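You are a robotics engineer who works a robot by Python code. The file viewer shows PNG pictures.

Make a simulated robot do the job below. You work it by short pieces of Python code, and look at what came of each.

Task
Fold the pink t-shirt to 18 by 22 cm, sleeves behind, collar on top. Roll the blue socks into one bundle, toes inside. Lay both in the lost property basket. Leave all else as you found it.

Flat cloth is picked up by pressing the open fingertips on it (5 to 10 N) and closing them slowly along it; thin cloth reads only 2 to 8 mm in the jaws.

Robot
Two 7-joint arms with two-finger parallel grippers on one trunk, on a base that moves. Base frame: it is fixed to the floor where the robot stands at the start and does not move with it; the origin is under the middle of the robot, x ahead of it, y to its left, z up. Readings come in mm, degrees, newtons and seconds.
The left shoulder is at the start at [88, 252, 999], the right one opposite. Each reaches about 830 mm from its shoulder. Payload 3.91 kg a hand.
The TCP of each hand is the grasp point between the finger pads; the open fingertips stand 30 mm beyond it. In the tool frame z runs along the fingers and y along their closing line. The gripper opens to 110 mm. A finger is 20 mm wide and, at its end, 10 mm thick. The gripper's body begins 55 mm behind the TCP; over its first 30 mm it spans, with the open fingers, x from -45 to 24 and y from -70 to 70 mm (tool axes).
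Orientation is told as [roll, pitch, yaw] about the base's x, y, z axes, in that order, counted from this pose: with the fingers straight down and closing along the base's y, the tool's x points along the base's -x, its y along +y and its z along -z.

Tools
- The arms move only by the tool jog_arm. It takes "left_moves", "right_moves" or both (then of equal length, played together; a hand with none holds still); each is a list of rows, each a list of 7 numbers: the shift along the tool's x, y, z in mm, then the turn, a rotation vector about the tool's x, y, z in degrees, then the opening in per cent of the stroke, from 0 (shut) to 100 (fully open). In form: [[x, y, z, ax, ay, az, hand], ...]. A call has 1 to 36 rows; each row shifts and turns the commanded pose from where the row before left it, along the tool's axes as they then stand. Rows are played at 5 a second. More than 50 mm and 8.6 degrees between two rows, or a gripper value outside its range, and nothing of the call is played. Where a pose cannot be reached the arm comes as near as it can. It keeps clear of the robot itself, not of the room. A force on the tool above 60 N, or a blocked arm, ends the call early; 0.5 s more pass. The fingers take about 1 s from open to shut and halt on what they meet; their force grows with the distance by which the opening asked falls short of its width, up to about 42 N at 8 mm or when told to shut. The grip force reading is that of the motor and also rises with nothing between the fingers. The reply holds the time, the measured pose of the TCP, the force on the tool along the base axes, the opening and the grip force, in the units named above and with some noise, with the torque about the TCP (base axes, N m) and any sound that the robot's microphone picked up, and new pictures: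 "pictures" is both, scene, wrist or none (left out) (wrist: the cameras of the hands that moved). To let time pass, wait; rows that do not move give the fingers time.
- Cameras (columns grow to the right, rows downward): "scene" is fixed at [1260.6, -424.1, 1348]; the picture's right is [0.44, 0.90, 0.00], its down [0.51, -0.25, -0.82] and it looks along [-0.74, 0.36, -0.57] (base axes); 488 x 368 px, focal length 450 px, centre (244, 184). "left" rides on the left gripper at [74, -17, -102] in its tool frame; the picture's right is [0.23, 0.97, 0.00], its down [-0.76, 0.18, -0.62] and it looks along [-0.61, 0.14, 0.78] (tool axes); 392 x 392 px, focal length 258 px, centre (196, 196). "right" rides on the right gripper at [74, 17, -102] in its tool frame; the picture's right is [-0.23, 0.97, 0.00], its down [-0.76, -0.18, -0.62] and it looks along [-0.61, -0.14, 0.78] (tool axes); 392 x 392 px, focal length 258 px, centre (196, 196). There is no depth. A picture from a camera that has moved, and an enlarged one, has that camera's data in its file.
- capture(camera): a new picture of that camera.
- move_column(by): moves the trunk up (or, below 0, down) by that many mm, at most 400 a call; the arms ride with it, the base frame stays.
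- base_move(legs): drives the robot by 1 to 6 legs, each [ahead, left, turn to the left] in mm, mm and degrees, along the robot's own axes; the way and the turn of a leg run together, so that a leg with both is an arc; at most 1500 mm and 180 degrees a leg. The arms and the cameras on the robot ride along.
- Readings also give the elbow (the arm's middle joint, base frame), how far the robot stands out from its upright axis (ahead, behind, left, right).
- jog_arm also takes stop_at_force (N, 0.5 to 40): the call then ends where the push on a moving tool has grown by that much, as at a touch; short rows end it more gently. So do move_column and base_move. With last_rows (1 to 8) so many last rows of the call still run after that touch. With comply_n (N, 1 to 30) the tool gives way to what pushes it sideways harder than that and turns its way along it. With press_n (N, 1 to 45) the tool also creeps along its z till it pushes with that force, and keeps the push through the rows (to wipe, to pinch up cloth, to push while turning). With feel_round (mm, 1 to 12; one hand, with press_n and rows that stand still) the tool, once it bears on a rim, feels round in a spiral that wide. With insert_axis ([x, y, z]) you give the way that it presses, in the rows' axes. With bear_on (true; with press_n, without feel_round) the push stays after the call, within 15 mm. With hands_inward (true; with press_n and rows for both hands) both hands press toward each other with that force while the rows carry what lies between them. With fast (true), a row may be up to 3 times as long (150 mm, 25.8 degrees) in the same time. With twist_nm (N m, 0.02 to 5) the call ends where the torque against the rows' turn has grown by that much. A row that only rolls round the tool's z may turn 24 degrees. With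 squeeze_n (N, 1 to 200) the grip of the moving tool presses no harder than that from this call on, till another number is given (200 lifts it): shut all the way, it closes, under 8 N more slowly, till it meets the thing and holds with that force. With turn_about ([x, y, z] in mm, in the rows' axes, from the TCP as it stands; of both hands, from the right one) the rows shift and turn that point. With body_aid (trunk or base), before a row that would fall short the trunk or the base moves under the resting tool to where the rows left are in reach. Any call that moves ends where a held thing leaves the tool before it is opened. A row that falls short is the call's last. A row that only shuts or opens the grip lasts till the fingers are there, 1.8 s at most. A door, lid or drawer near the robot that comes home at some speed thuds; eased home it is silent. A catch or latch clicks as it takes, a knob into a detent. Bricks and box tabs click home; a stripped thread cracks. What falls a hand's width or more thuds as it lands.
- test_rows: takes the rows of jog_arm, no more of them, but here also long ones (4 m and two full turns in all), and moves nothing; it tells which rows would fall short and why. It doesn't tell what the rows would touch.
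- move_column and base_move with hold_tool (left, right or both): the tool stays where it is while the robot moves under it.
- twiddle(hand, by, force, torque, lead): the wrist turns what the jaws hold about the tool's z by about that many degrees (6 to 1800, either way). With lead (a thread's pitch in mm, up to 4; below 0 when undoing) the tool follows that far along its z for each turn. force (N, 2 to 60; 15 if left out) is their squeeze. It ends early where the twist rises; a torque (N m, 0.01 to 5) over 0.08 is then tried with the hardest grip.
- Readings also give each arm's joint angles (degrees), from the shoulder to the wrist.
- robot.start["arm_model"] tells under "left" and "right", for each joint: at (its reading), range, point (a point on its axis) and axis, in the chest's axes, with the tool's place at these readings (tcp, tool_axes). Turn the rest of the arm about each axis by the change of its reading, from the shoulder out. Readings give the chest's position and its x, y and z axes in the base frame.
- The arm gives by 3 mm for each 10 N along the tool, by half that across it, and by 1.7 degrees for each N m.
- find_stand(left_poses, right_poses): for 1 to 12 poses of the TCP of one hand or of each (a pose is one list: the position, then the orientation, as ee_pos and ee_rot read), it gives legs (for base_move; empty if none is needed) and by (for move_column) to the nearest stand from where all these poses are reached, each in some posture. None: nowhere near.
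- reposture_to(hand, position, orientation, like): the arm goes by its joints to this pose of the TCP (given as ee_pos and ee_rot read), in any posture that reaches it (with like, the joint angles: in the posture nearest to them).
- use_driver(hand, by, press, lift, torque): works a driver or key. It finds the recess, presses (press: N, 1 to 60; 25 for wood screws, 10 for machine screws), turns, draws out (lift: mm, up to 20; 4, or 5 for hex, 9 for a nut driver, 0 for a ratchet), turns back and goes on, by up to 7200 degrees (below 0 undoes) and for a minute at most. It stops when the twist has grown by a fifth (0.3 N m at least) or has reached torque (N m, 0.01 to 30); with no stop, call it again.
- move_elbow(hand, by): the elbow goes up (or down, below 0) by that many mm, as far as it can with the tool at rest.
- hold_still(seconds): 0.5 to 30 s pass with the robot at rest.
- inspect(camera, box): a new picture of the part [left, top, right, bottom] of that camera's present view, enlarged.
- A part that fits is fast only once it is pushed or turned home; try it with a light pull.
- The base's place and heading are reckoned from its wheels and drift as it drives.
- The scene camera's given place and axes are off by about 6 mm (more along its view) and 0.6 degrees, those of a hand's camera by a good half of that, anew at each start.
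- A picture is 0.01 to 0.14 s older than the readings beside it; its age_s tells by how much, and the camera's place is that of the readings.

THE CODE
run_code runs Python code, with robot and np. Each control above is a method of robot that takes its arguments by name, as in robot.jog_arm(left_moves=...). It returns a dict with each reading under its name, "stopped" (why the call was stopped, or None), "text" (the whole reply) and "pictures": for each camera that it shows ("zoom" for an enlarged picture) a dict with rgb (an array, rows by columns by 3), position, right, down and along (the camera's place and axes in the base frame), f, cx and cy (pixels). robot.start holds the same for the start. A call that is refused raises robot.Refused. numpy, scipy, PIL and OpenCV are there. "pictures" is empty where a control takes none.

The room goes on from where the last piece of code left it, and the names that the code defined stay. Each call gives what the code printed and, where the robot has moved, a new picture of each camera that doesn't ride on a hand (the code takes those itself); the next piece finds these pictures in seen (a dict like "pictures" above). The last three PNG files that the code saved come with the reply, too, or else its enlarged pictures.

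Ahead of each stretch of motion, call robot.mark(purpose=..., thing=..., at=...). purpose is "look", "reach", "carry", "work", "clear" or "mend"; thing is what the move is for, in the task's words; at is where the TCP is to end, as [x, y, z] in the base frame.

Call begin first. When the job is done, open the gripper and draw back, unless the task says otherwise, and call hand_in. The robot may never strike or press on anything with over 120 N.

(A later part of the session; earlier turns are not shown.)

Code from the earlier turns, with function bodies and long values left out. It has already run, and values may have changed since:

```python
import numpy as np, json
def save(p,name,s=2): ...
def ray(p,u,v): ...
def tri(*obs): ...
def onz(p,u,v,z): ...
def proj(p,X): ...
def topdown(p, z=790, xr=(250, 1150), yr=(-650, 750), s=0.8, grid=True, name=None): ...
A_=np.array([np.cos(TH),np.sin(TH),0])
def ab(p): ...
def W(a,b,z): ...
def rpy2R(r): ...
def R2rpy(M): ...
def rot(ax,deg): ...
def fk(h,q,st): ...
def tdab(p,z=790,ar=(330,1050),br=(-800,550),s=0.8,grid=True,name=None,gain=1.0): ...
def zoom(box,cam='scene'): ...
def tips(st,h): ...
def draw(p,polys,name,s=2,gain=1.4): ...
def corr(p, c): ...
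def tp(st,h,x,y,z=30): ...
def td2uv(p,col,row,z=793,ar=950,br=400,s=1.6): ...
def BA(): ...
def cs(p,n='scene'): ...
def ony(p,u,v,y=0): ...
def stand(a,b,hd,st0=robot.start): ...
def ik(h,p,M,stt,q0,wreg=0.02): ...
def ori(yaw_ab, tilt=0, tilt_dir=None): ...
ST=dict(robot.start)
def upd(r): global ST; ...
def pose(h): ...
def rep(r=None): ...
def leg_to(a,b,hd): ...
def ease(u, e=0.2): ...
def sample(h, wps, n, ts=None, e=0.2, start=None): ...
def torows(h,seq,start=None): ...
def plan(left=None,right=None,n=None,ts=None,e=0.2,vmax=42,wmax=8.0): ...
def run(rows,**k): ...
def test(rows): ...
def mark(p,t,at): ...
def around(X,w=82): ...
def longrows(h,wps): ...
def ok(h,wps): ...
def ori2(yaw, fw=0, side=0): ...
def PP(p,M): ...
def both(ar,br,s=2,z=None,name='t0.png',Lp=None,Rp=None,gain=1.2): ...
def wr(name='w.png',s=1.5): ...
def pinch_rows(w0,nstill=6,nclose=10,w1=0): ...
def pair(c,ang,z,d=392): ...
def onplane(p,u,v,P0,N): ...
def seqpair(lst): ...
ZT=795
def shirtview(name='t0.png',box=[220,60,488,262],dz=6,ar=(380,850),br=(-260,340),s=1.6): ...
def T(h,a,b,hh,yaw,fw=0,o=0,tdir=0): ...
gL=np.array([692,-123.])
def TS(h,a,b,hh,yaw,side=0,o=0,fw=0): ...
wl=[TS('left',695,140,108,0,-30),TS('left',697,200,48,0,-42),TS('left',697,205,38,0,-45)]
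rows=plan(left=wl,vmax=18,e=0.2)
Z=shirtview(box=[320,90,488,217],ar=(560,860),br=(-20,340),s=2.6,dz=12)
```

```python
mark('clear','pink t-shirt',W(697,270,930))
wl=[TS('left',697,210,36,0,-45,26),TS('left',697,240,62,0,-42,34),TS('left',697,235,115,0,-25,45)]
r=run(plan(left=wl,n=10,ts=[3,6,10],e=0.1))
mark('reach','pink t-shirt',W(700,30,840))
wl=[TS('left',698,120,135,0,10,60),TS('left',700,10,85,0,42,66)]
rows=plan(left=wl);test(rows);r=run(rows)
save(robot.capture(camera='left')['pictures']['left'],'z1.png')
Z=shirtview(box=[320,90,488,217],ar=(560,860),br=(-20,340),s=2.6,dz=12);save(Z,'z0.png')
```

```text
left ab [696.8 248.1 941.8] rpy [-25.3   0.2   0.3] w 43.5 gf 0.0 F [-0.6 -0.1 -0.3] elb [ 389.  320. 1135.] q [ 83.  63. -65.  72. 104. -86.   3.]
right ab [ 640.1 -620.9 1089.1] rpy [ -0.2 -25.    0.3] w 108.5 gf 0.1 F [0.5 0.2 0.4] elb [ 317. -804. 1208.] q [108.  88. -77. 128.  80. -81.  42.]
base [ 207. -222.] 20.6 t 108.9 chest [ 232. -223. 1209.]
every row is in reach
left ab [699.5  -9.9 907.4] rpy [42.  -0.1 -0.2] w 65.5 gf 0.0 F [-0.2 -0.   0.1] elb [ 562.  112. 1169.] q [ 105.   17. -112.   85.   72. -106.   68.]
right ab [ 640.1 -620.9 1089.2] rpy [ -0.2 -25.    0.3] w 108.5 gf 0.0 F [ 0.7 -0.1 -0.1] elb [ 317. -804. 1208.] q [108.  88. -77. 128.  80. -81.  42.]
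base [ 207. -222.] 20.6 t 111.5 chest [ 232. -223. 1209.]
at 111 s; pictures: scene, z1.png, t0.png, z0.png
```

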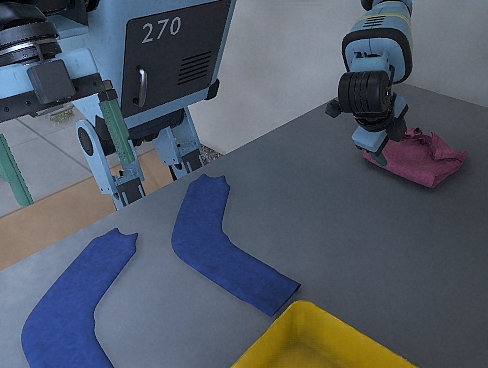

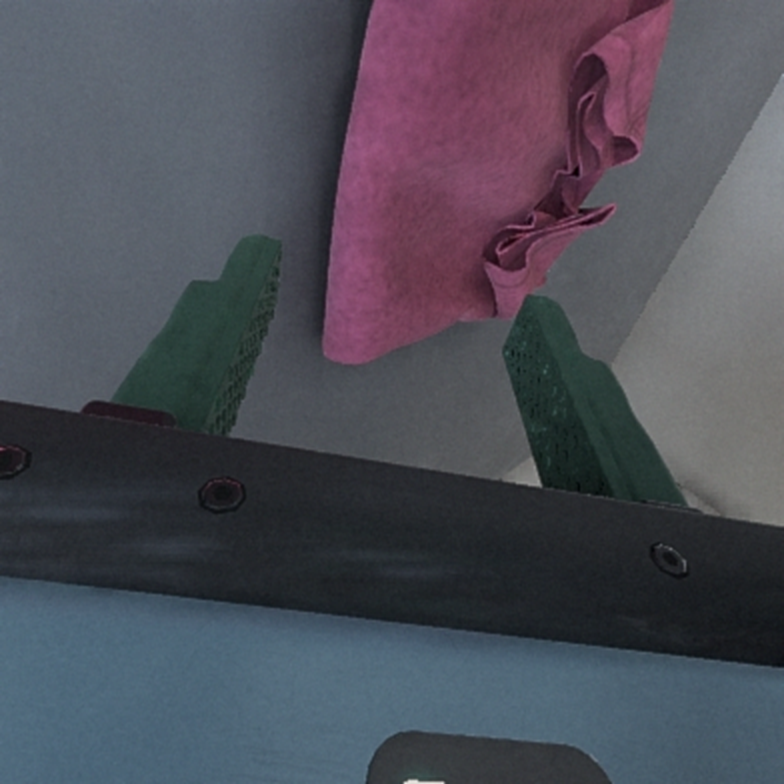

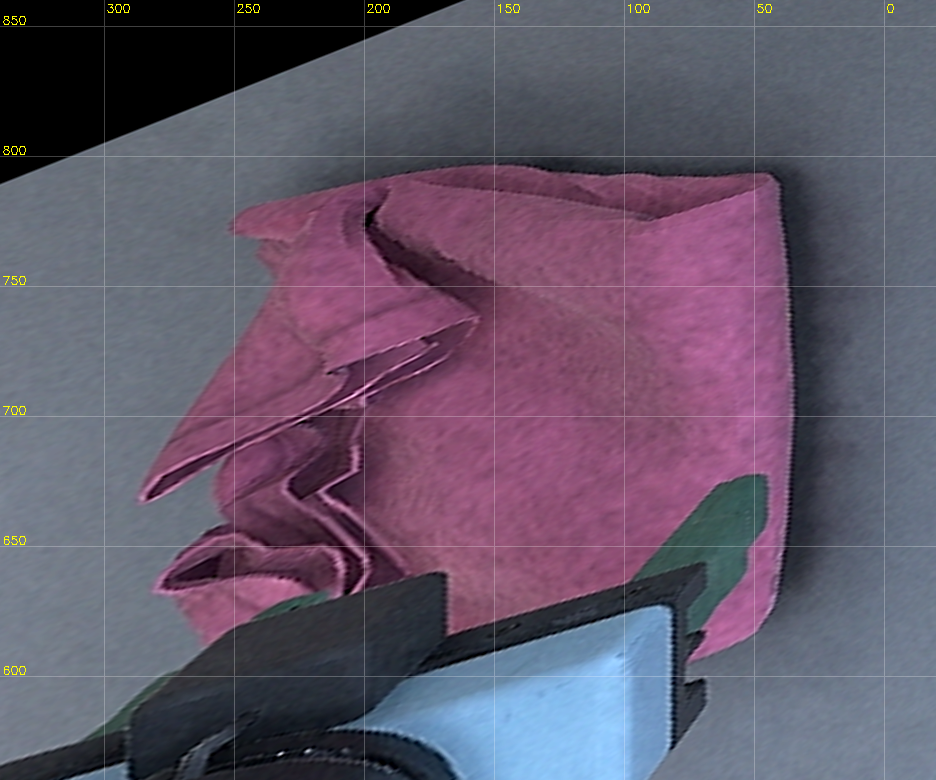

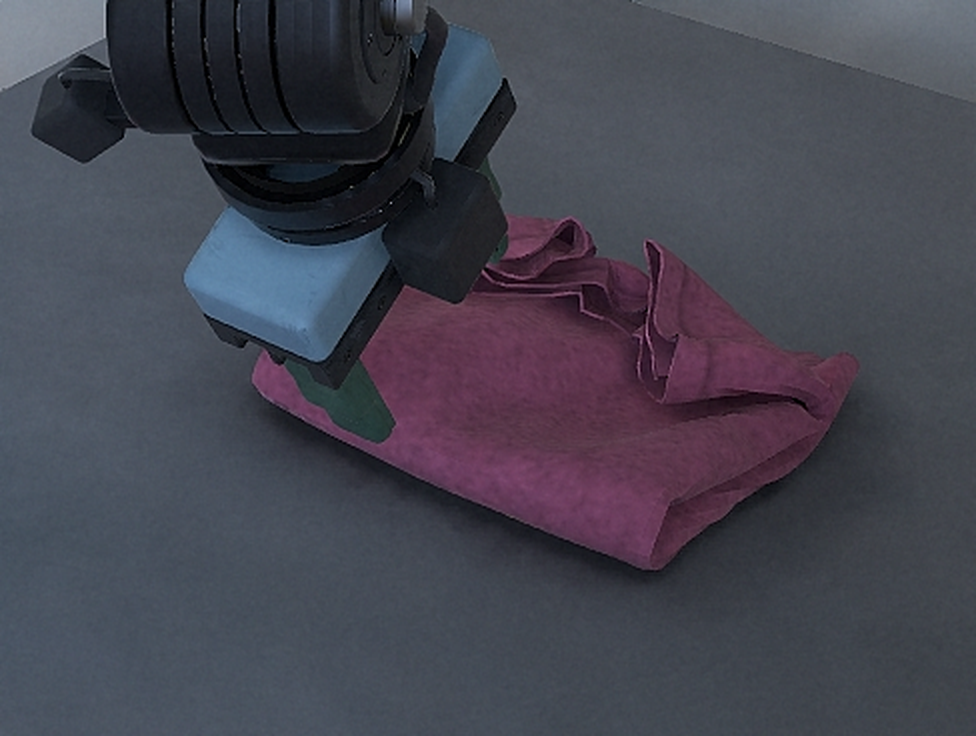

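```python
L5=robot.capture(camera='left')['pictures']['left'];Lc=cs(L5,'left');print(ab(Lc['position']))
for u,v in [(347,120),(337,200),(328,300),(360,40)]:
    print([ab(onz(Lc,u/2,v/2,z)).round() for z in (800,815)])
Zc=cs(Z)
for u,v in [(668,497),(650,568),(730,480)]:
    print('side',ab(onplane(Zc,u/2,v/2,W(786,0,0),A_)).round())
print('top ridge',ab(onplane(Zc,480/2,415/2,W(705,0,0),A_)).round())
def TO(a,b,hh,yaw,tilt,tdir,o=0,h='left'):
    M=ori(yaw,tilt,tdir);z0=800 if h=='left' else 797
    return (W(a,b,z0+hh)-30*M[:,2],M,o)
seq=[TS('left',700,66,25,0,42,66),TS('left',700,48,8,0,42,0),TS('left',705,70,120,0,20),TO(720,60,235,20,0,0),TO(750,-40,245,90,5,0),TO(660,-40,145,90,22,0),TO(540,-40,22,90,40,0)]
q=np.array(ST['left_joint angles'])
for p,M,o in seq:
    q,e,er,pts=ik('left',p,M,ST,q);print(q.round(),round(e,1),ab(pts[3]).round())
test({'left_moves':torows('left',seq)})
```

```text
[627.67691124 -85.97335449 969.19946095]
[array([673.,  56., 800.]), array([669.,  44., 815.])]
[array([705.,  58., 800.]), array([698.,  45., 815.])]
[array([755.,  63., 800.]), array([743.,  50., 815.])]
[array([647.,  56., 800.]), array([645.,  44., 815.])]
side [786.  52. 832.]
side [786.  56. 799.]
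side [786. 113. 812.]
top ridge [705.  66. 824.]
[ 101.   22. -116.   83.   66.  -99.   66.] 0.0 [ 549.  140. 1142.]
[  99.   18. -116.   80.   66.  -98.   66.] 0.0 [ 553.  122. 1129.]
[ 110.   38. -103.   96.   78.  -94.   57.] 0.0 [ 511.  224. 1197.]
[116.  45. -91.  93.  95. -94.  65.] 0.0 [ 483.  257. 1233.]
[118.  32. -92.  89.  93. -90. 144.] 0.0 [ 529.  192. 1245.]
[102.  45. -92. 125.  60. -83. 170.] 0.0 [ 485.  254. 1169.]
[ 44.  48. -78. 141.  -6. -89. 170.] 0.0 [338. 263. 984.]
every row is in reach
at 111 s; pictures: scene
```

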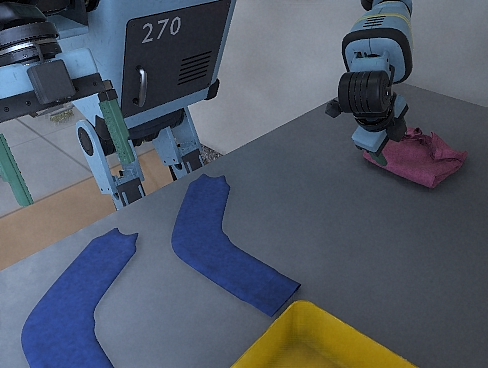

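```python
sd=50;ys=np.array([np.cos(np.radians(sd)),np.sin(np.radians(sd))])
def crease(bc,hc,w): 
    c=np.array([bc,hc])+ys*w/2;return TS('left',703,c[0],c[1],0,sd,w)
# left readings: the bare table is touched at tip z ~ 798.5 (hh=-1.5)
seq=[crease(30,9,62),crease(55,8,62),crease(55,8,4),TS('left',703,75,120,0,20),TO(690,70,225,-40,0,0),TO(680,60,245,-120,0,0),TO(665,50,245,-180,0,0),TO(655,-60,140,-180,20,90),TO(645,-170,22,-180,40,90)]
q=np.array(ST['left_joint angles'])
for p,M,o in seq:
    q,e,er,pts=ik('left',p,M,ST,q);print(q.round(),round(e,1),ab(pts[3]).round())
test({'left_moves':torows('left',seq)})
mark('reach','pink t-shirt',seq[1][0])
r=run(plan(left=[crease(22,22,62),crease(36,9,62),crease(55,8,62)],vmax=15))
save(robot.capture(camera='left')['pictures']['left'],'z1.png');save(around(W(720,70,810),110),'z0.png')
```

```text
[ 100.   15. -118.   77.   66. -104.   67.] 0.0 [ 559.  102. 1136.]
[ 101.   18. -119.   79.   65. -103.   66.] 0.0 [ 555.  120. 1139.]
[  98.   14. -119.   75.   65. -102.   66.] 0.0 [ 557.   99. 1122.]
[ 110.   39. -104.   97.   78.  -93.   56.] 0.0 [ 508.  228. 1198.]
[115.  51. -91. 101.  95. -93.   8.] 0.0 [ 462.  278. 1227.]
[116.  50. -88. 103.  96. -96. -69.] 0.0 [ 463.  277. 1230.]
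[ 115.   51.  -86.  107.   96.  -97. -126.] 0.0 [ 461.  279. 1226.]
[ 108.   24.  -98.  102.   82. -101. -104.] 0.0 [ 551.  152. 1192.]
[  95.  -10. -111.   66.   75. -107. -102.] 0.0 [ 553.  -42. 1110.]
every row is in reach
left ab [703.4  52.3 851.1] rpy [49.9 -0.2 -0.1] w 62.6 gf 0.1 F [-0.2  0.2 -0.2] elb [ 555.  120. 1142.] q [ 101.   18. -120.   79.   66. -102.   66.]
right ab [ 640.1 -621.1 1089.1] rpy [ -0.2 -25.    0.2] w 108.5 gf 0.0 F [ 0.6 -0.3 -0.4] elb [ 317. -803. 1209.] q [108.  88. -77. 128.  80. -81.  42.]
base [ 207. -222.] 20.6 t 113.5 chest [ 232. -223. 1210.]
at 113 s; pictures: scene, z1.png, z0.png
```

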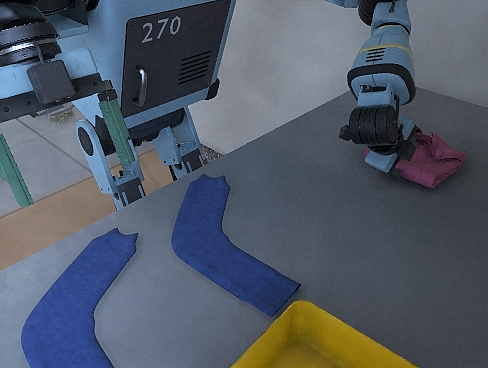

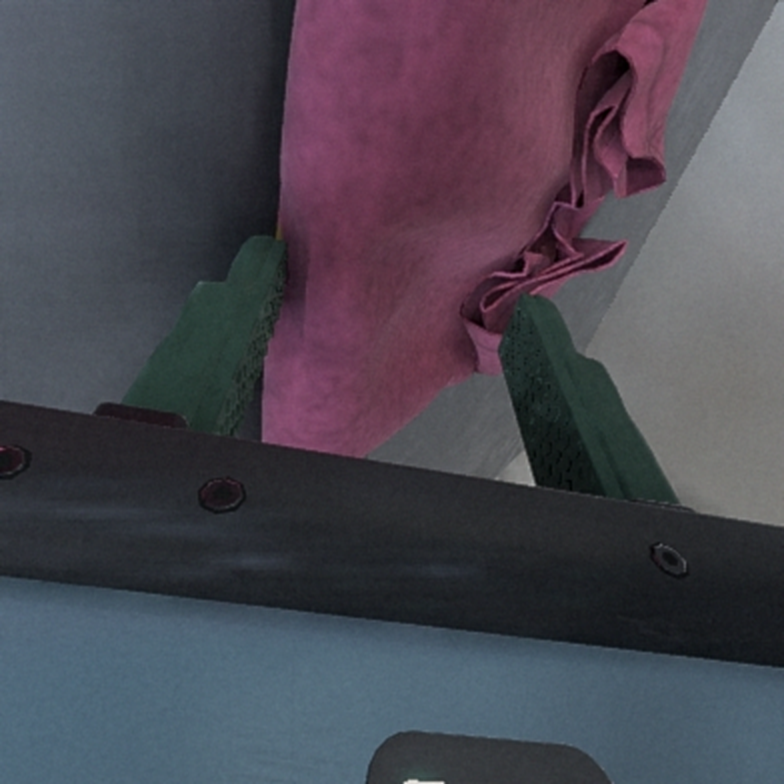

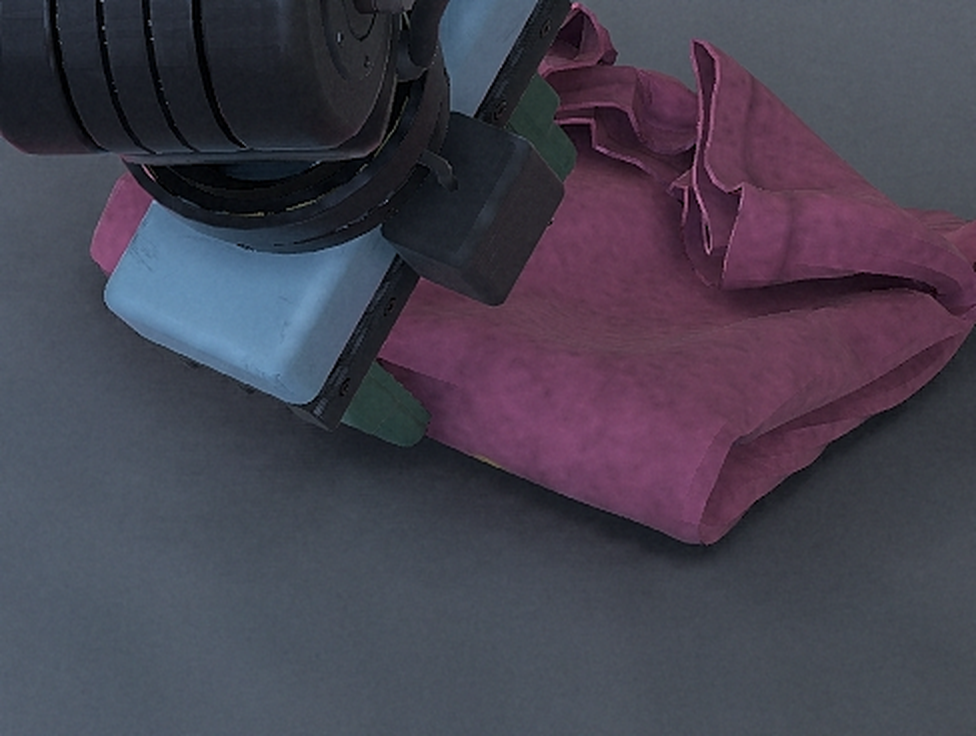

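```python
mark('work','pink t-shirt',W(703,75,950))
wl=[crease(55,8,40),crease(57,8,18),crease(59,8.5,4)]
wl[-1]=(wl[-1][0],wl[-1][1],0)
rows=plan(left=wl,n=9,e=0.1);rows['left_moves']+=[[0]*7]*2
r=run(rows)
save(robot.capture(camera='left')['pictures']['left'],'z1.png');save(around(W(720,70,810),110),'z0.png')
```

```text
left ab [703.3  37.  829.7] rpy [50.2  0.1 -0.1] w 6.6 gf 6.9 F [-0.2  0.2  0.6] elb [ 558.   99. 1127.] q [  99.   14. -121.   75.   66. -101.   67.]
right ab [ 640.1 -621.1 1089.2] rpy [ -0.2 -25.    0.2] w 108.5 gf 0.1 F [ 0.6 -0.1 -0.1] elb [ 317. -803. 1208.] q [108.  88. -77. 128.  80. -81.  42.]
base [ 207. -222.] 20.6 t 115.8 chest [ 232. -223. 1209.]
at 118 s; pictures: scene, z1.png, z0.png
```

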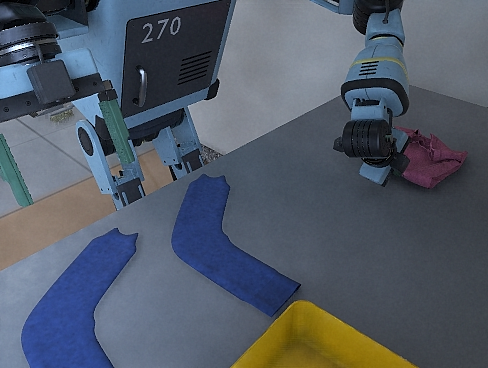

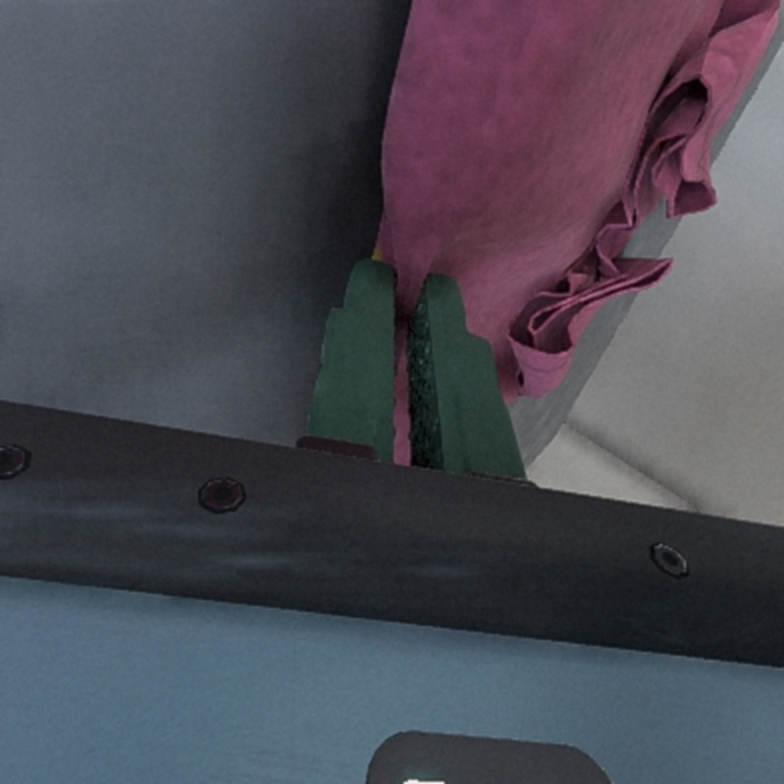

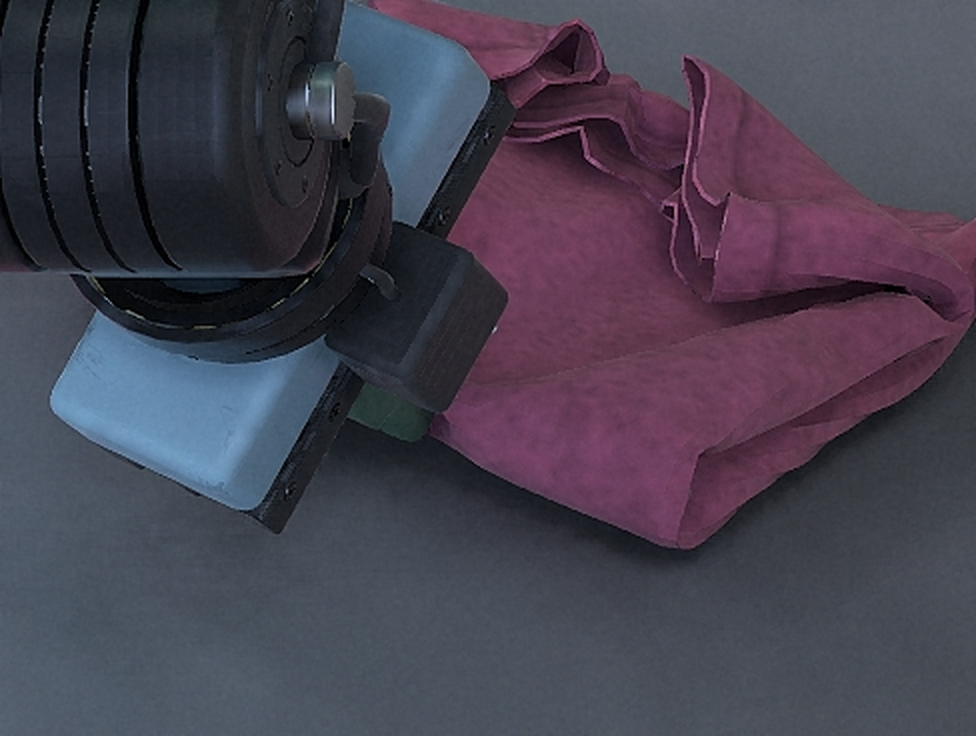

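```python
wl=[TS('left',703,68,50,0,42),TS('left',700,95,140,0,20),TS('left',692,100,240,0,0)]
mark('work','pink t-shirt',wl[-1][0])
r=run(plan(left=wl,vmax=22,e=0.2))
save(robot.capture(camera='left')['pictures']['left'],'z1.png');save(zoom([290,20,488,170]),'z0.png')
```

```text
left ab [ 691.7  100.2 1069.7] rpy [0.1 0.1 0.1] w 6.5 gf 5.4 F [-0.3 -0.1 -0.8] elb [ 448.  287. 1244.] q [121.  53. -96.  99.  97. -92.  43.]
right ab [ 640.1 -621.  1088.7] rpy [ -0.2 -25.    0.2] w 108.5 gf 0.1 F [ 0.2  0.  -0.2] elb [ 317. -803. 1208.] q [108.  88. -77. 128.  80. -81.  42.]
base [ 207. -222.] 20.6 t 121.6 chest [ 232. -223. 1209.]
at 123 s; pictures: scene, z1.png, z0.png
```

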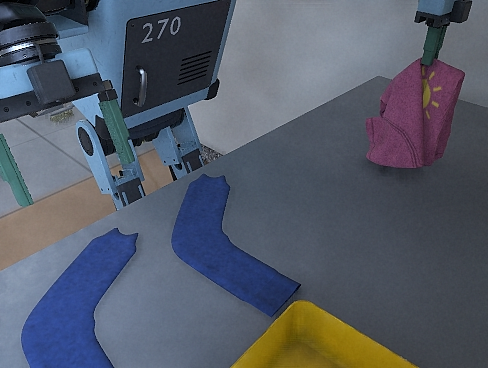

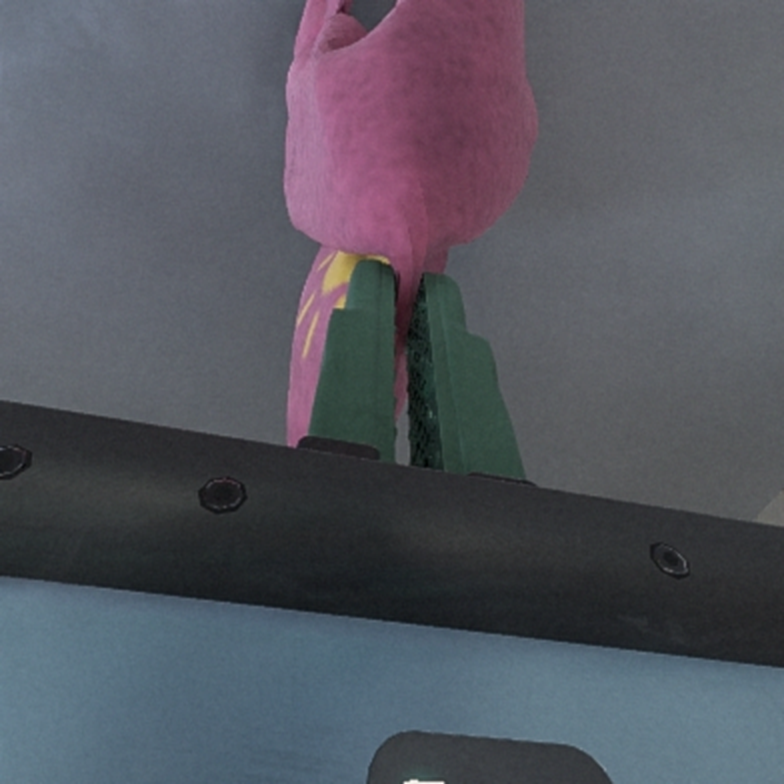

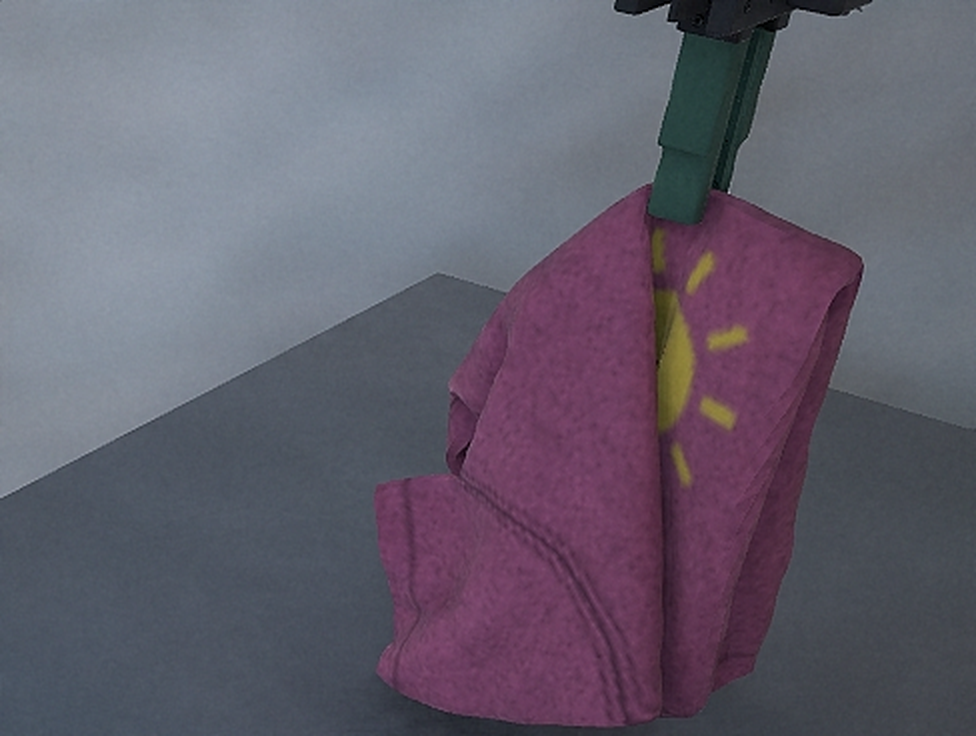

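```python
def TD(h,a,b,z,dirn,tilt,o,roll=0):
    # fingers point toward table direction dirn, tilt from straight down; closing line level; camera below/behind
    M=ori(dirn,tilt,dirn)@rot([0,0,1],roll)
    return (W(a,b,z)-30*M[:,2],M,o)
wl=[TO(700,20,300,-70,0,0),TO(705,-55,325,-145,0,0)]
wr_=[TD('right',600,-400,1020,20,45,70),TD('right',575,-185,960,35,68,50)]
for h,s in(('left',wl),('right',wr_+[TD('right',650,-128,930,35,68,50),TO(600,-200,60,90,0,0,0,'right')])):
    q=np.array(ST[h+'_joint angles'])
    for p,M,o in s:
        q,e,er,pts=ik(h,p,M,ST,q);print(h,q.round(),round(e,1),ab(pts[3]).round())
rows=plan(left=wl,right=wr_,n=30,e=0.25);test(rows)
```

```text
left [123.  42. -89.  96. 101. -99. -18.] 0.0 [ 491.  240. 1267.]
left [ 122.   31.  -84.   90.  101. -102.  -86.] 0.0 [ 526.  186. 1273.]
right [ 78.  59. -57. 142.  56. -83.  56.] 46.1 [ 445. -740. 1117.]
right [ 57.  28. -84. 140. -19. -79.  63.] 0.0 [ 457. -595.  960.]
right [ 61.  20. -82. 120. -14. -68.  65.] 0.0 [ 484. -550.  965.]
right [  76.   11.  -75.  101.   59. -102.   -6.] 0.0 [ 545. -499. 1026.]
right hand would fall short: row 9, 10, 11, 12, 13, 14, 15, 16, 17, 18, 19, 20, 21, 22, 23, 24, 25, 27 (row 9: joint 4 at its end (1 is at the shoulder); short by 5.0 mm and 1.0 degrees; another posture of the arm reaches the last pose; with body_aid the robot looks for a place from which the rows are in reach)
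at 125 s; pictures: scene
```

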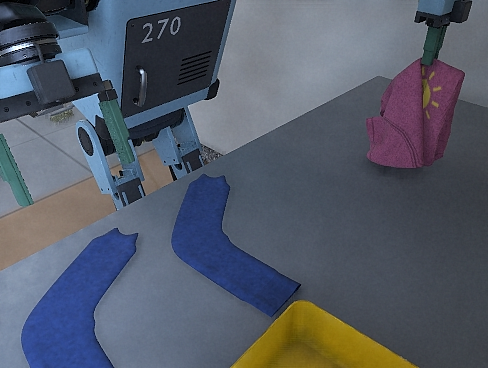

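```python
wl=[TO(730,40,300,-70,0,0),TO(760,-30,325,-145,5,0)]
wr_=[TD('right',685,-400,985,20,40,70),TD('right',635,-165,955,35,62,50)]
rows=plan(left=wl,right=wr_,n=30,e=0.25);t=test(rows)
if 'fall short' not in t['text']:
    mark('mend','pink t-shirt',wr_[-1][0])
    r=run(rows)
    wr();save(zoom([270,0,488,165]),'z0.png')
```

```text
every row is in reach
left ab [ 757.1  -29.5 1155.2] rpy [   2.9    3.8 -144.8] w 4.1 gf 42.5 F [ 0.1 -0.3 -0.8] elb [ 528.  183. 1273.] q [122.  30. -86.  81.  96. -99. -95.]
right ab [ 613.8 -178.9  972.1] rpy [  0.8 -62.   34. ] w 50.0 gf 0.1 F [0.1 0.3 0.6] elb [ 544. -576. 1055.] q [ 82.  25. -94. 130.   1. -77.  78.]
base [ 207. -222.] 20.6 t 130.9 chest [ 232. -223. 1209.]
at 131 s; pictures: scene, w.png, z0.png
```

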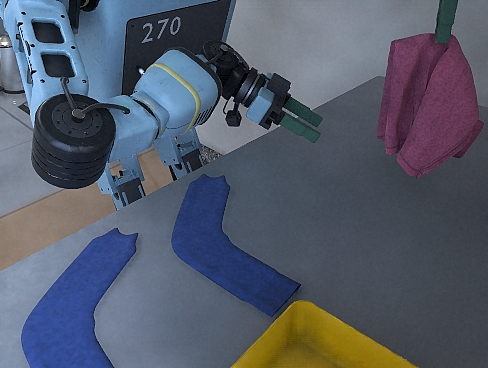

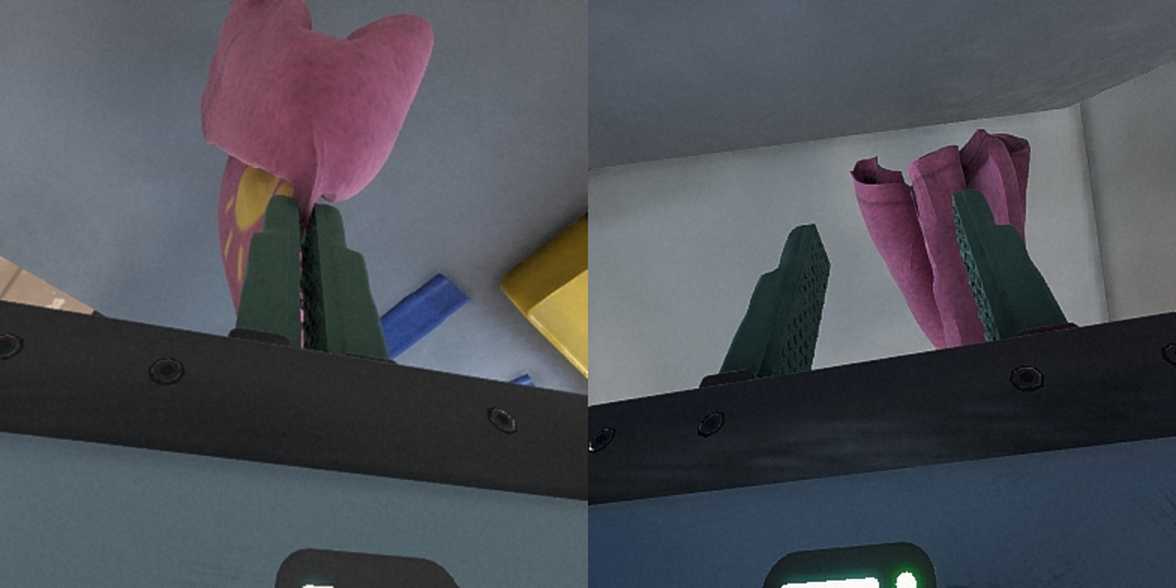

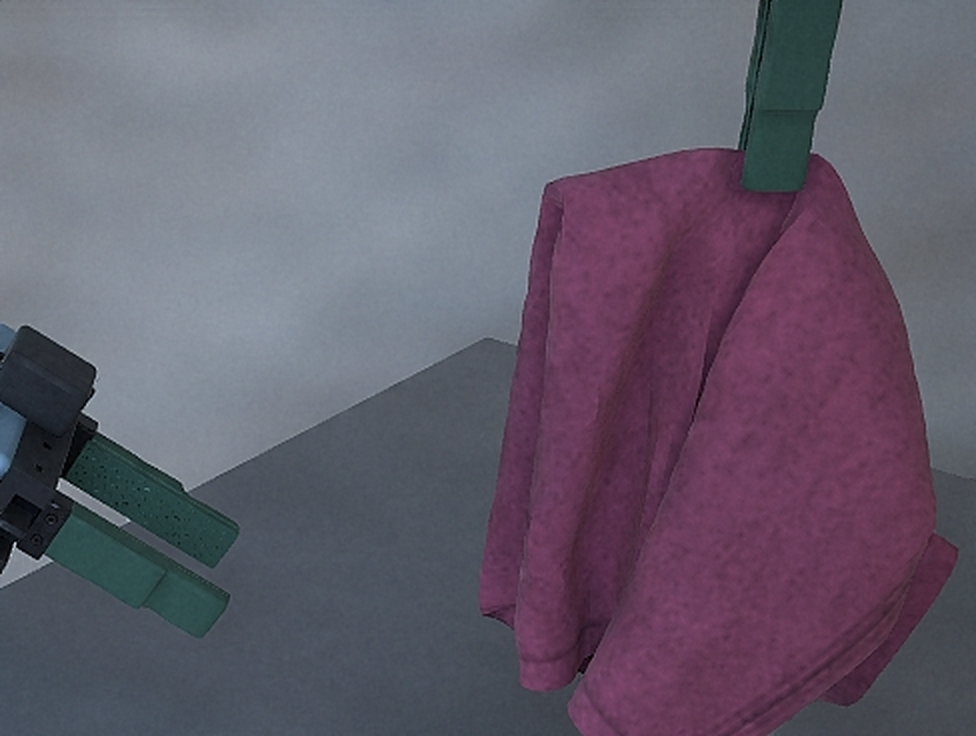

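```python
Z6=zoom([345,95,465,185]);save(Z6,'z0.png')
R6=zoom([160,70,320,230],'right');save(R6,'z1.png')
print(R6['rgb'].shape)
```

```text
(392, 392, 3)
at 131 s; pictures: z0.png, z1.png
```

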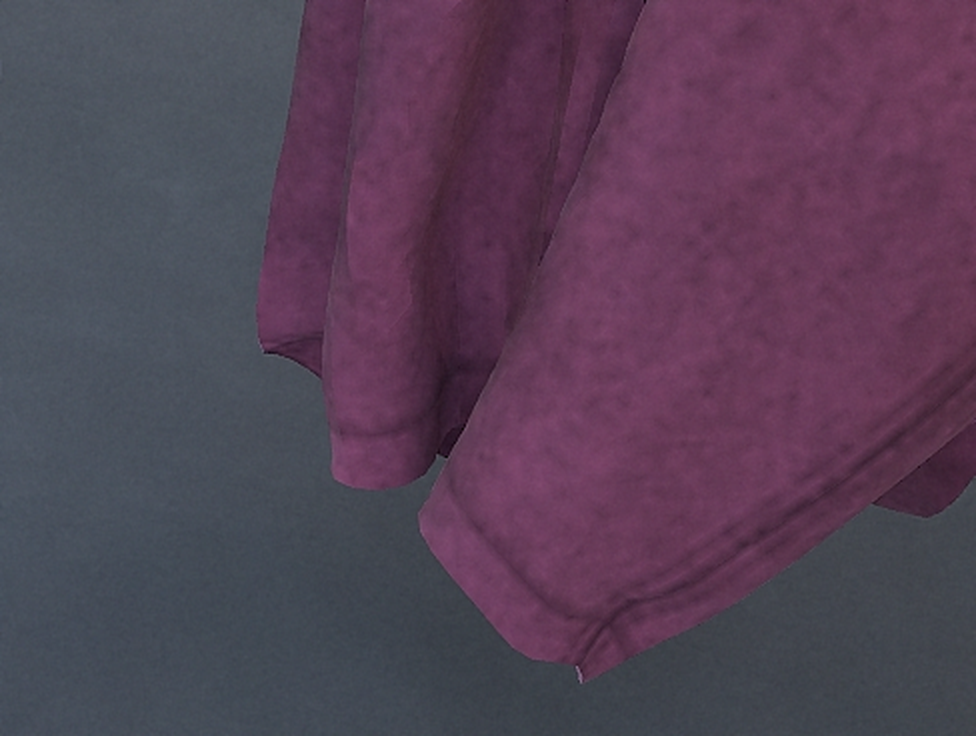

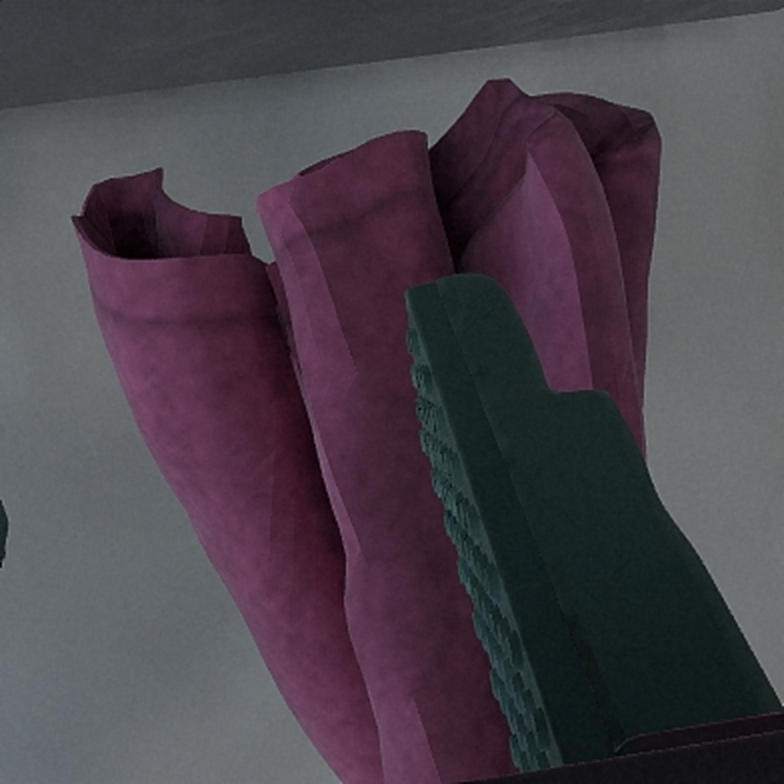

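```python
Zc=cs(Z6);Rc=cs(R6,'right')
def T2(s,r):
    x,e=tri((Zc,s[0]/2,s[1]/2),(Rc,r[0]/2,r[1]/2));return ab(x).round(),e
print('tube centre',T2((383,470),(345,168)))
print('tube right side',T2((400,488),(262,203)))
print('tube left side',T2((333,475),(420,134)))
print('shoulder',T2((261,347),(548,108)))
print('other hem corner',T2((582,683),(75,217)),T2((582,683),(160,170)))
print('other hem front',T2((420,520),(200,257)))
```

```text
tube centre (array([735., -60., 912.]), [2.1, 2.1])
tube right side (array([746., -74., 917.]), [0.7, 0.7])
tube left side (array([719., -54., 907.]), [6.3, 6.3])
shoulder (array([689., -43., 917.]), [1.1, 1.1])
other hem corner (array([806., -92., 902.]), [2.8, 2.8]) (array([798., -72., 893.]), [5.9, 5.9])
other hem front (array([758., -87., 922.]), [3.6, 3.6])
at 131 s; pictures: none, as the robot has not moved
```

```python
d30=np.array([np.cos(np.radians(30)),np.sin(np.radians(30))]);g=np.array([729,-63.])+8*d30
wr_=[TD('right',*(g-60*d30),938,30,70,44),TD('right',*g,930,30,72,44)]
mark('mend','pink t-shirt',wr_[-1][0])
rows=plan(right=wr_,vmax=18,e=0.3);test(rows);r=run(rows)
save(robot.capture(camera='right')['pictures']['right'],'z1.png');save(zoom([345,95,465,185]),'z0.png')
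```

```text
every row is in reach
left ab [ 757.2  -29.4 1154.9] rpy [   2.9    3.8 -144.9] w 4.1 gf 42.1 F [ 0.  -0.3 -0.7] elb [ 528.  183. 1273.] q [122.  30. -86.  81.  96. -99. -95.]
right ab [711.4 -72.4 940. ] rpy [ -0.1 -71.9  30.1] w 44.0 gf 0.0 F [ 0.5 -0.1  0.6] elb [ 550. -470. 1034.] q [ 79.   6. -94.  96. -12. -64.  85.]
base [ 207. -222.] 20.6 t 134.2 chest [ 232. -223. 1210.]
at 135 s; pictures: scene, z1.png, z0.png
```

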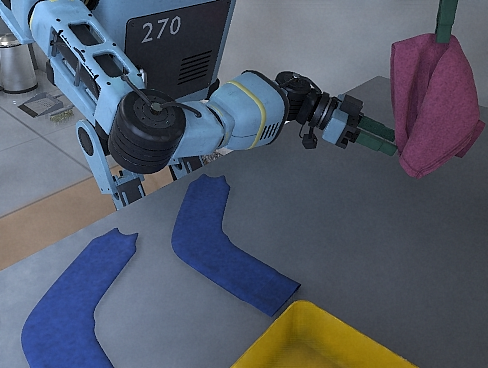

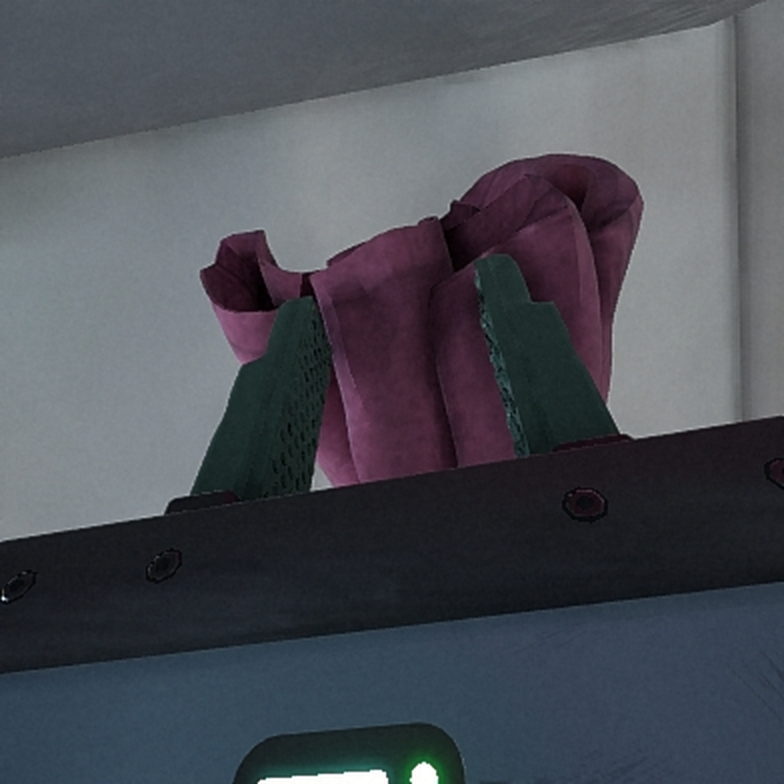

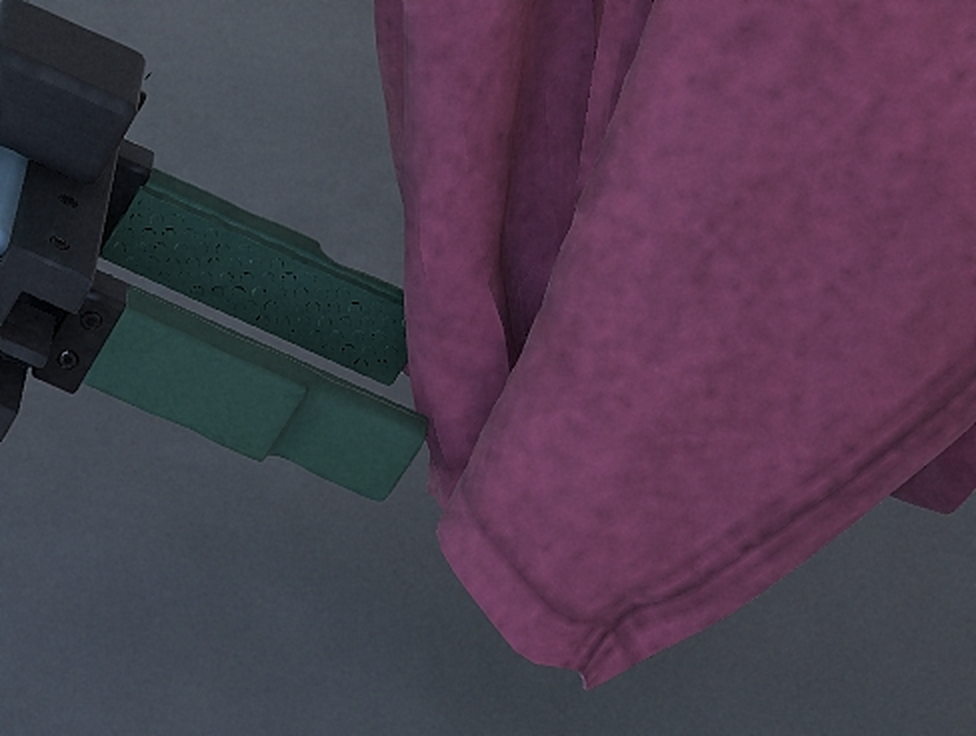

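```python
dd=52;dv=np.array([np.cos(np.radians(dd)),np.sin(np.radians(dd))]);c=np.array([730,-63.])
wr_=[TD('right',*(g-26*d30),932,34,72,44),TD('right',*(c-27*dv),931,dd,72,44)]
rows=plan(right=wr_,vmax=15,wmax=4,e=0.3);test(rows);r=run(rows)
R7=robot.capture(camera='right')['pictures']['right'];save(R7,'z1.png');Z7=zoom([345,95,465,185]);save(Z7,'z0.png')
```

```text
every row is in reach
left ab [ 757.1  -29.5 1155.1] rpy [   2.9    3.8 -144.9] w 4.1 gf 42.2 F [-0.1 -0.1 -0.4] elb [ 528.  183. 1273.] q [122.  30. -86.  81.  96. -99. -95.]
right ab [ 695.9 -107.1  940.2] rpy [ -0.6 -72.2  52.6] w 44.0 gf 0.0 F [-0.   0.3  0. ] elb [ 555. -549. 1062.] q [ 84.  20. -98. 104. -10. -37.  82.]
base [ 207. -222.] 20.6 t 136.7 chest [ 232. -223. 1209.]
at 137 s; pictures: scene, z1.png, z0.png
```

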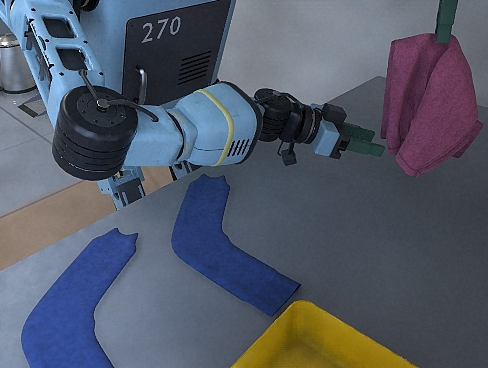

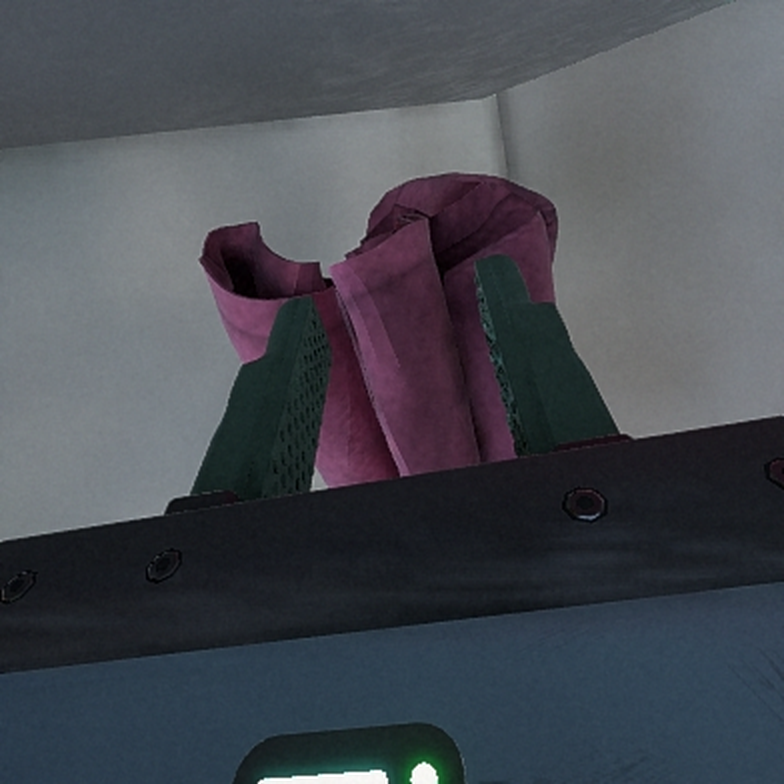

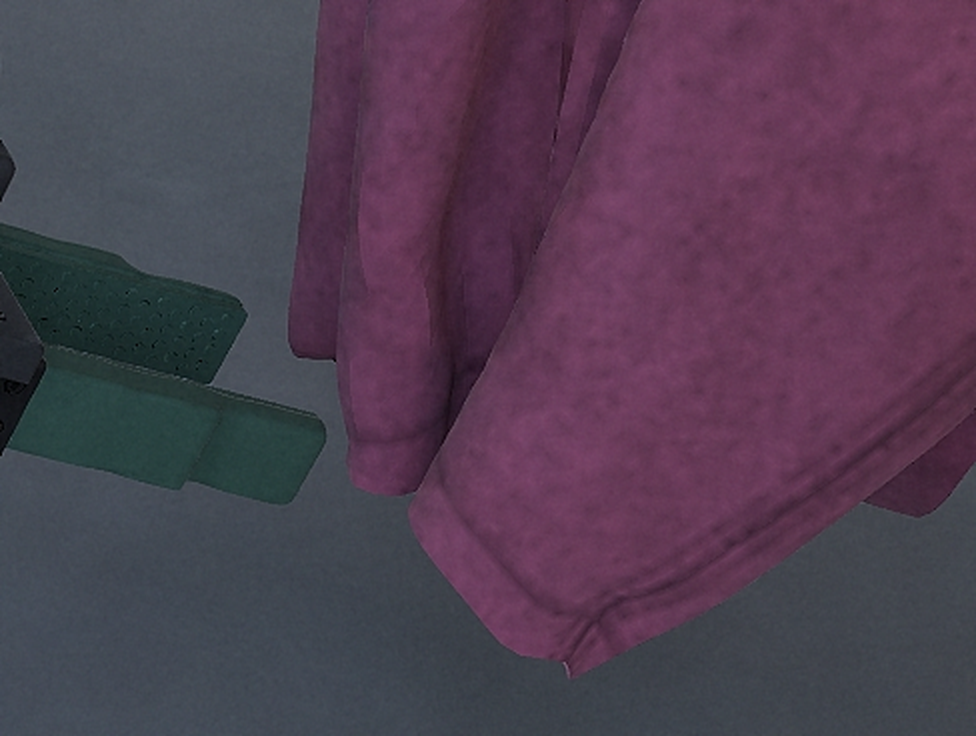

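```python
pR,MR=pose('right');Rc=cs(R7,'right');Zc=cs(Z7)
def intool(X): return (MR.T@(X-pR)).round(1)
for nm,s,r_ in [('right side',(405,493),(333,267)),('centre',(385,480),(382,243)),('shoulder',(290,355),(520,235))]:
    x,e=tri((Zc,s[0]/2,s[1]/2),(Rc,r_[0]/2,r_[1]/2));print(nm,ab(x).round(),e,intool(x))
for dz in (45,55,65):
    print(dz,[intool(onplane(Rc,u/2,v/2,pR+MR[:,2]*dz,MR[:,2])) for u,v in [(333,267),(430,219),(352,325),(446,300)]])
print('fingers',[intool(onplane(Rc,u/2,v/2,pR+MR[:,2]*30,MR[:,2])) for u,v in [(312,297),(475,262)]])
```

```text
right side [748. -75. 916.] [0.6, 0.6] [  5.4 -21.3  61.5]
centre [736. -63. 911.] [1.9, 1.9] [ 9.2 -4.3 65.8]
shoulder [696. -42. 919.] [0.3, 0.3] [ 4.3 40.  55.8]
45 [array([ 11.8, -17.3,  45. ]), array([19.5, 14. , 45. ]), array([ -9. , -17.3,  45. ]), array([-7.1, 14.1, 45. ])]
55 [array([  7.6, -19.5,  55. ]), array([15.8, 13.9, 55. ]), array([-14.7, -19.6,  55. ]), array([-12.6,  14. ,  55. ])]
65 [array([  3.3, -21.8,  65. ]), array([12.1, 13.8, 65. ]), array([-20.4, -21.8,  65. ]), array([-18.2,  13.9,  65. ])]
fingers [array([ 10.9, -22.4,  30. ]), array([10.8, 23.8, 30. ])]
at 137 s; pictures: none, as the robot has not moved
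```

```python
wr_=[(pR+MR@np.array([-7,-4.5,14]),MR,46),(pR+MR@np.array([-10,-4.5,48]),MR,46)]
rows=plan(right=wr_,vmax=12,e=0.3);r=run(rows)
R7=robot.capture(camera='right')['pictures']['right'];save(R7,'z1.png');Z7=zoom([345,95,465,185]);save(Z7,'z0.png')
```

```text
left ab [ 757.1  -29.5 1155.1] rpy [   2.9    3.8 -144.9] w 4.1 gf 42.0 F [-0.3 -0.3 -0.7] elb [ 528.  183. 1274.] q [122.  30. -86.  81.  96. -99. -95.]
right ab [729.8 -71.7 934.8] rpy [ -0.8 -72.2  52.7] w 44.0 gf 0.0 F [ 0.2 -0.1  0.2] elb [ 564. -509. 1066.] q [ 85.  13. -97.  92.  -9. -33.  83.]
base [ 207. -222.] 20.6 t 138.1 chest [ 232. -223. 1210.]
at 139 s; pictures: scene, z1.png, z0.png
```

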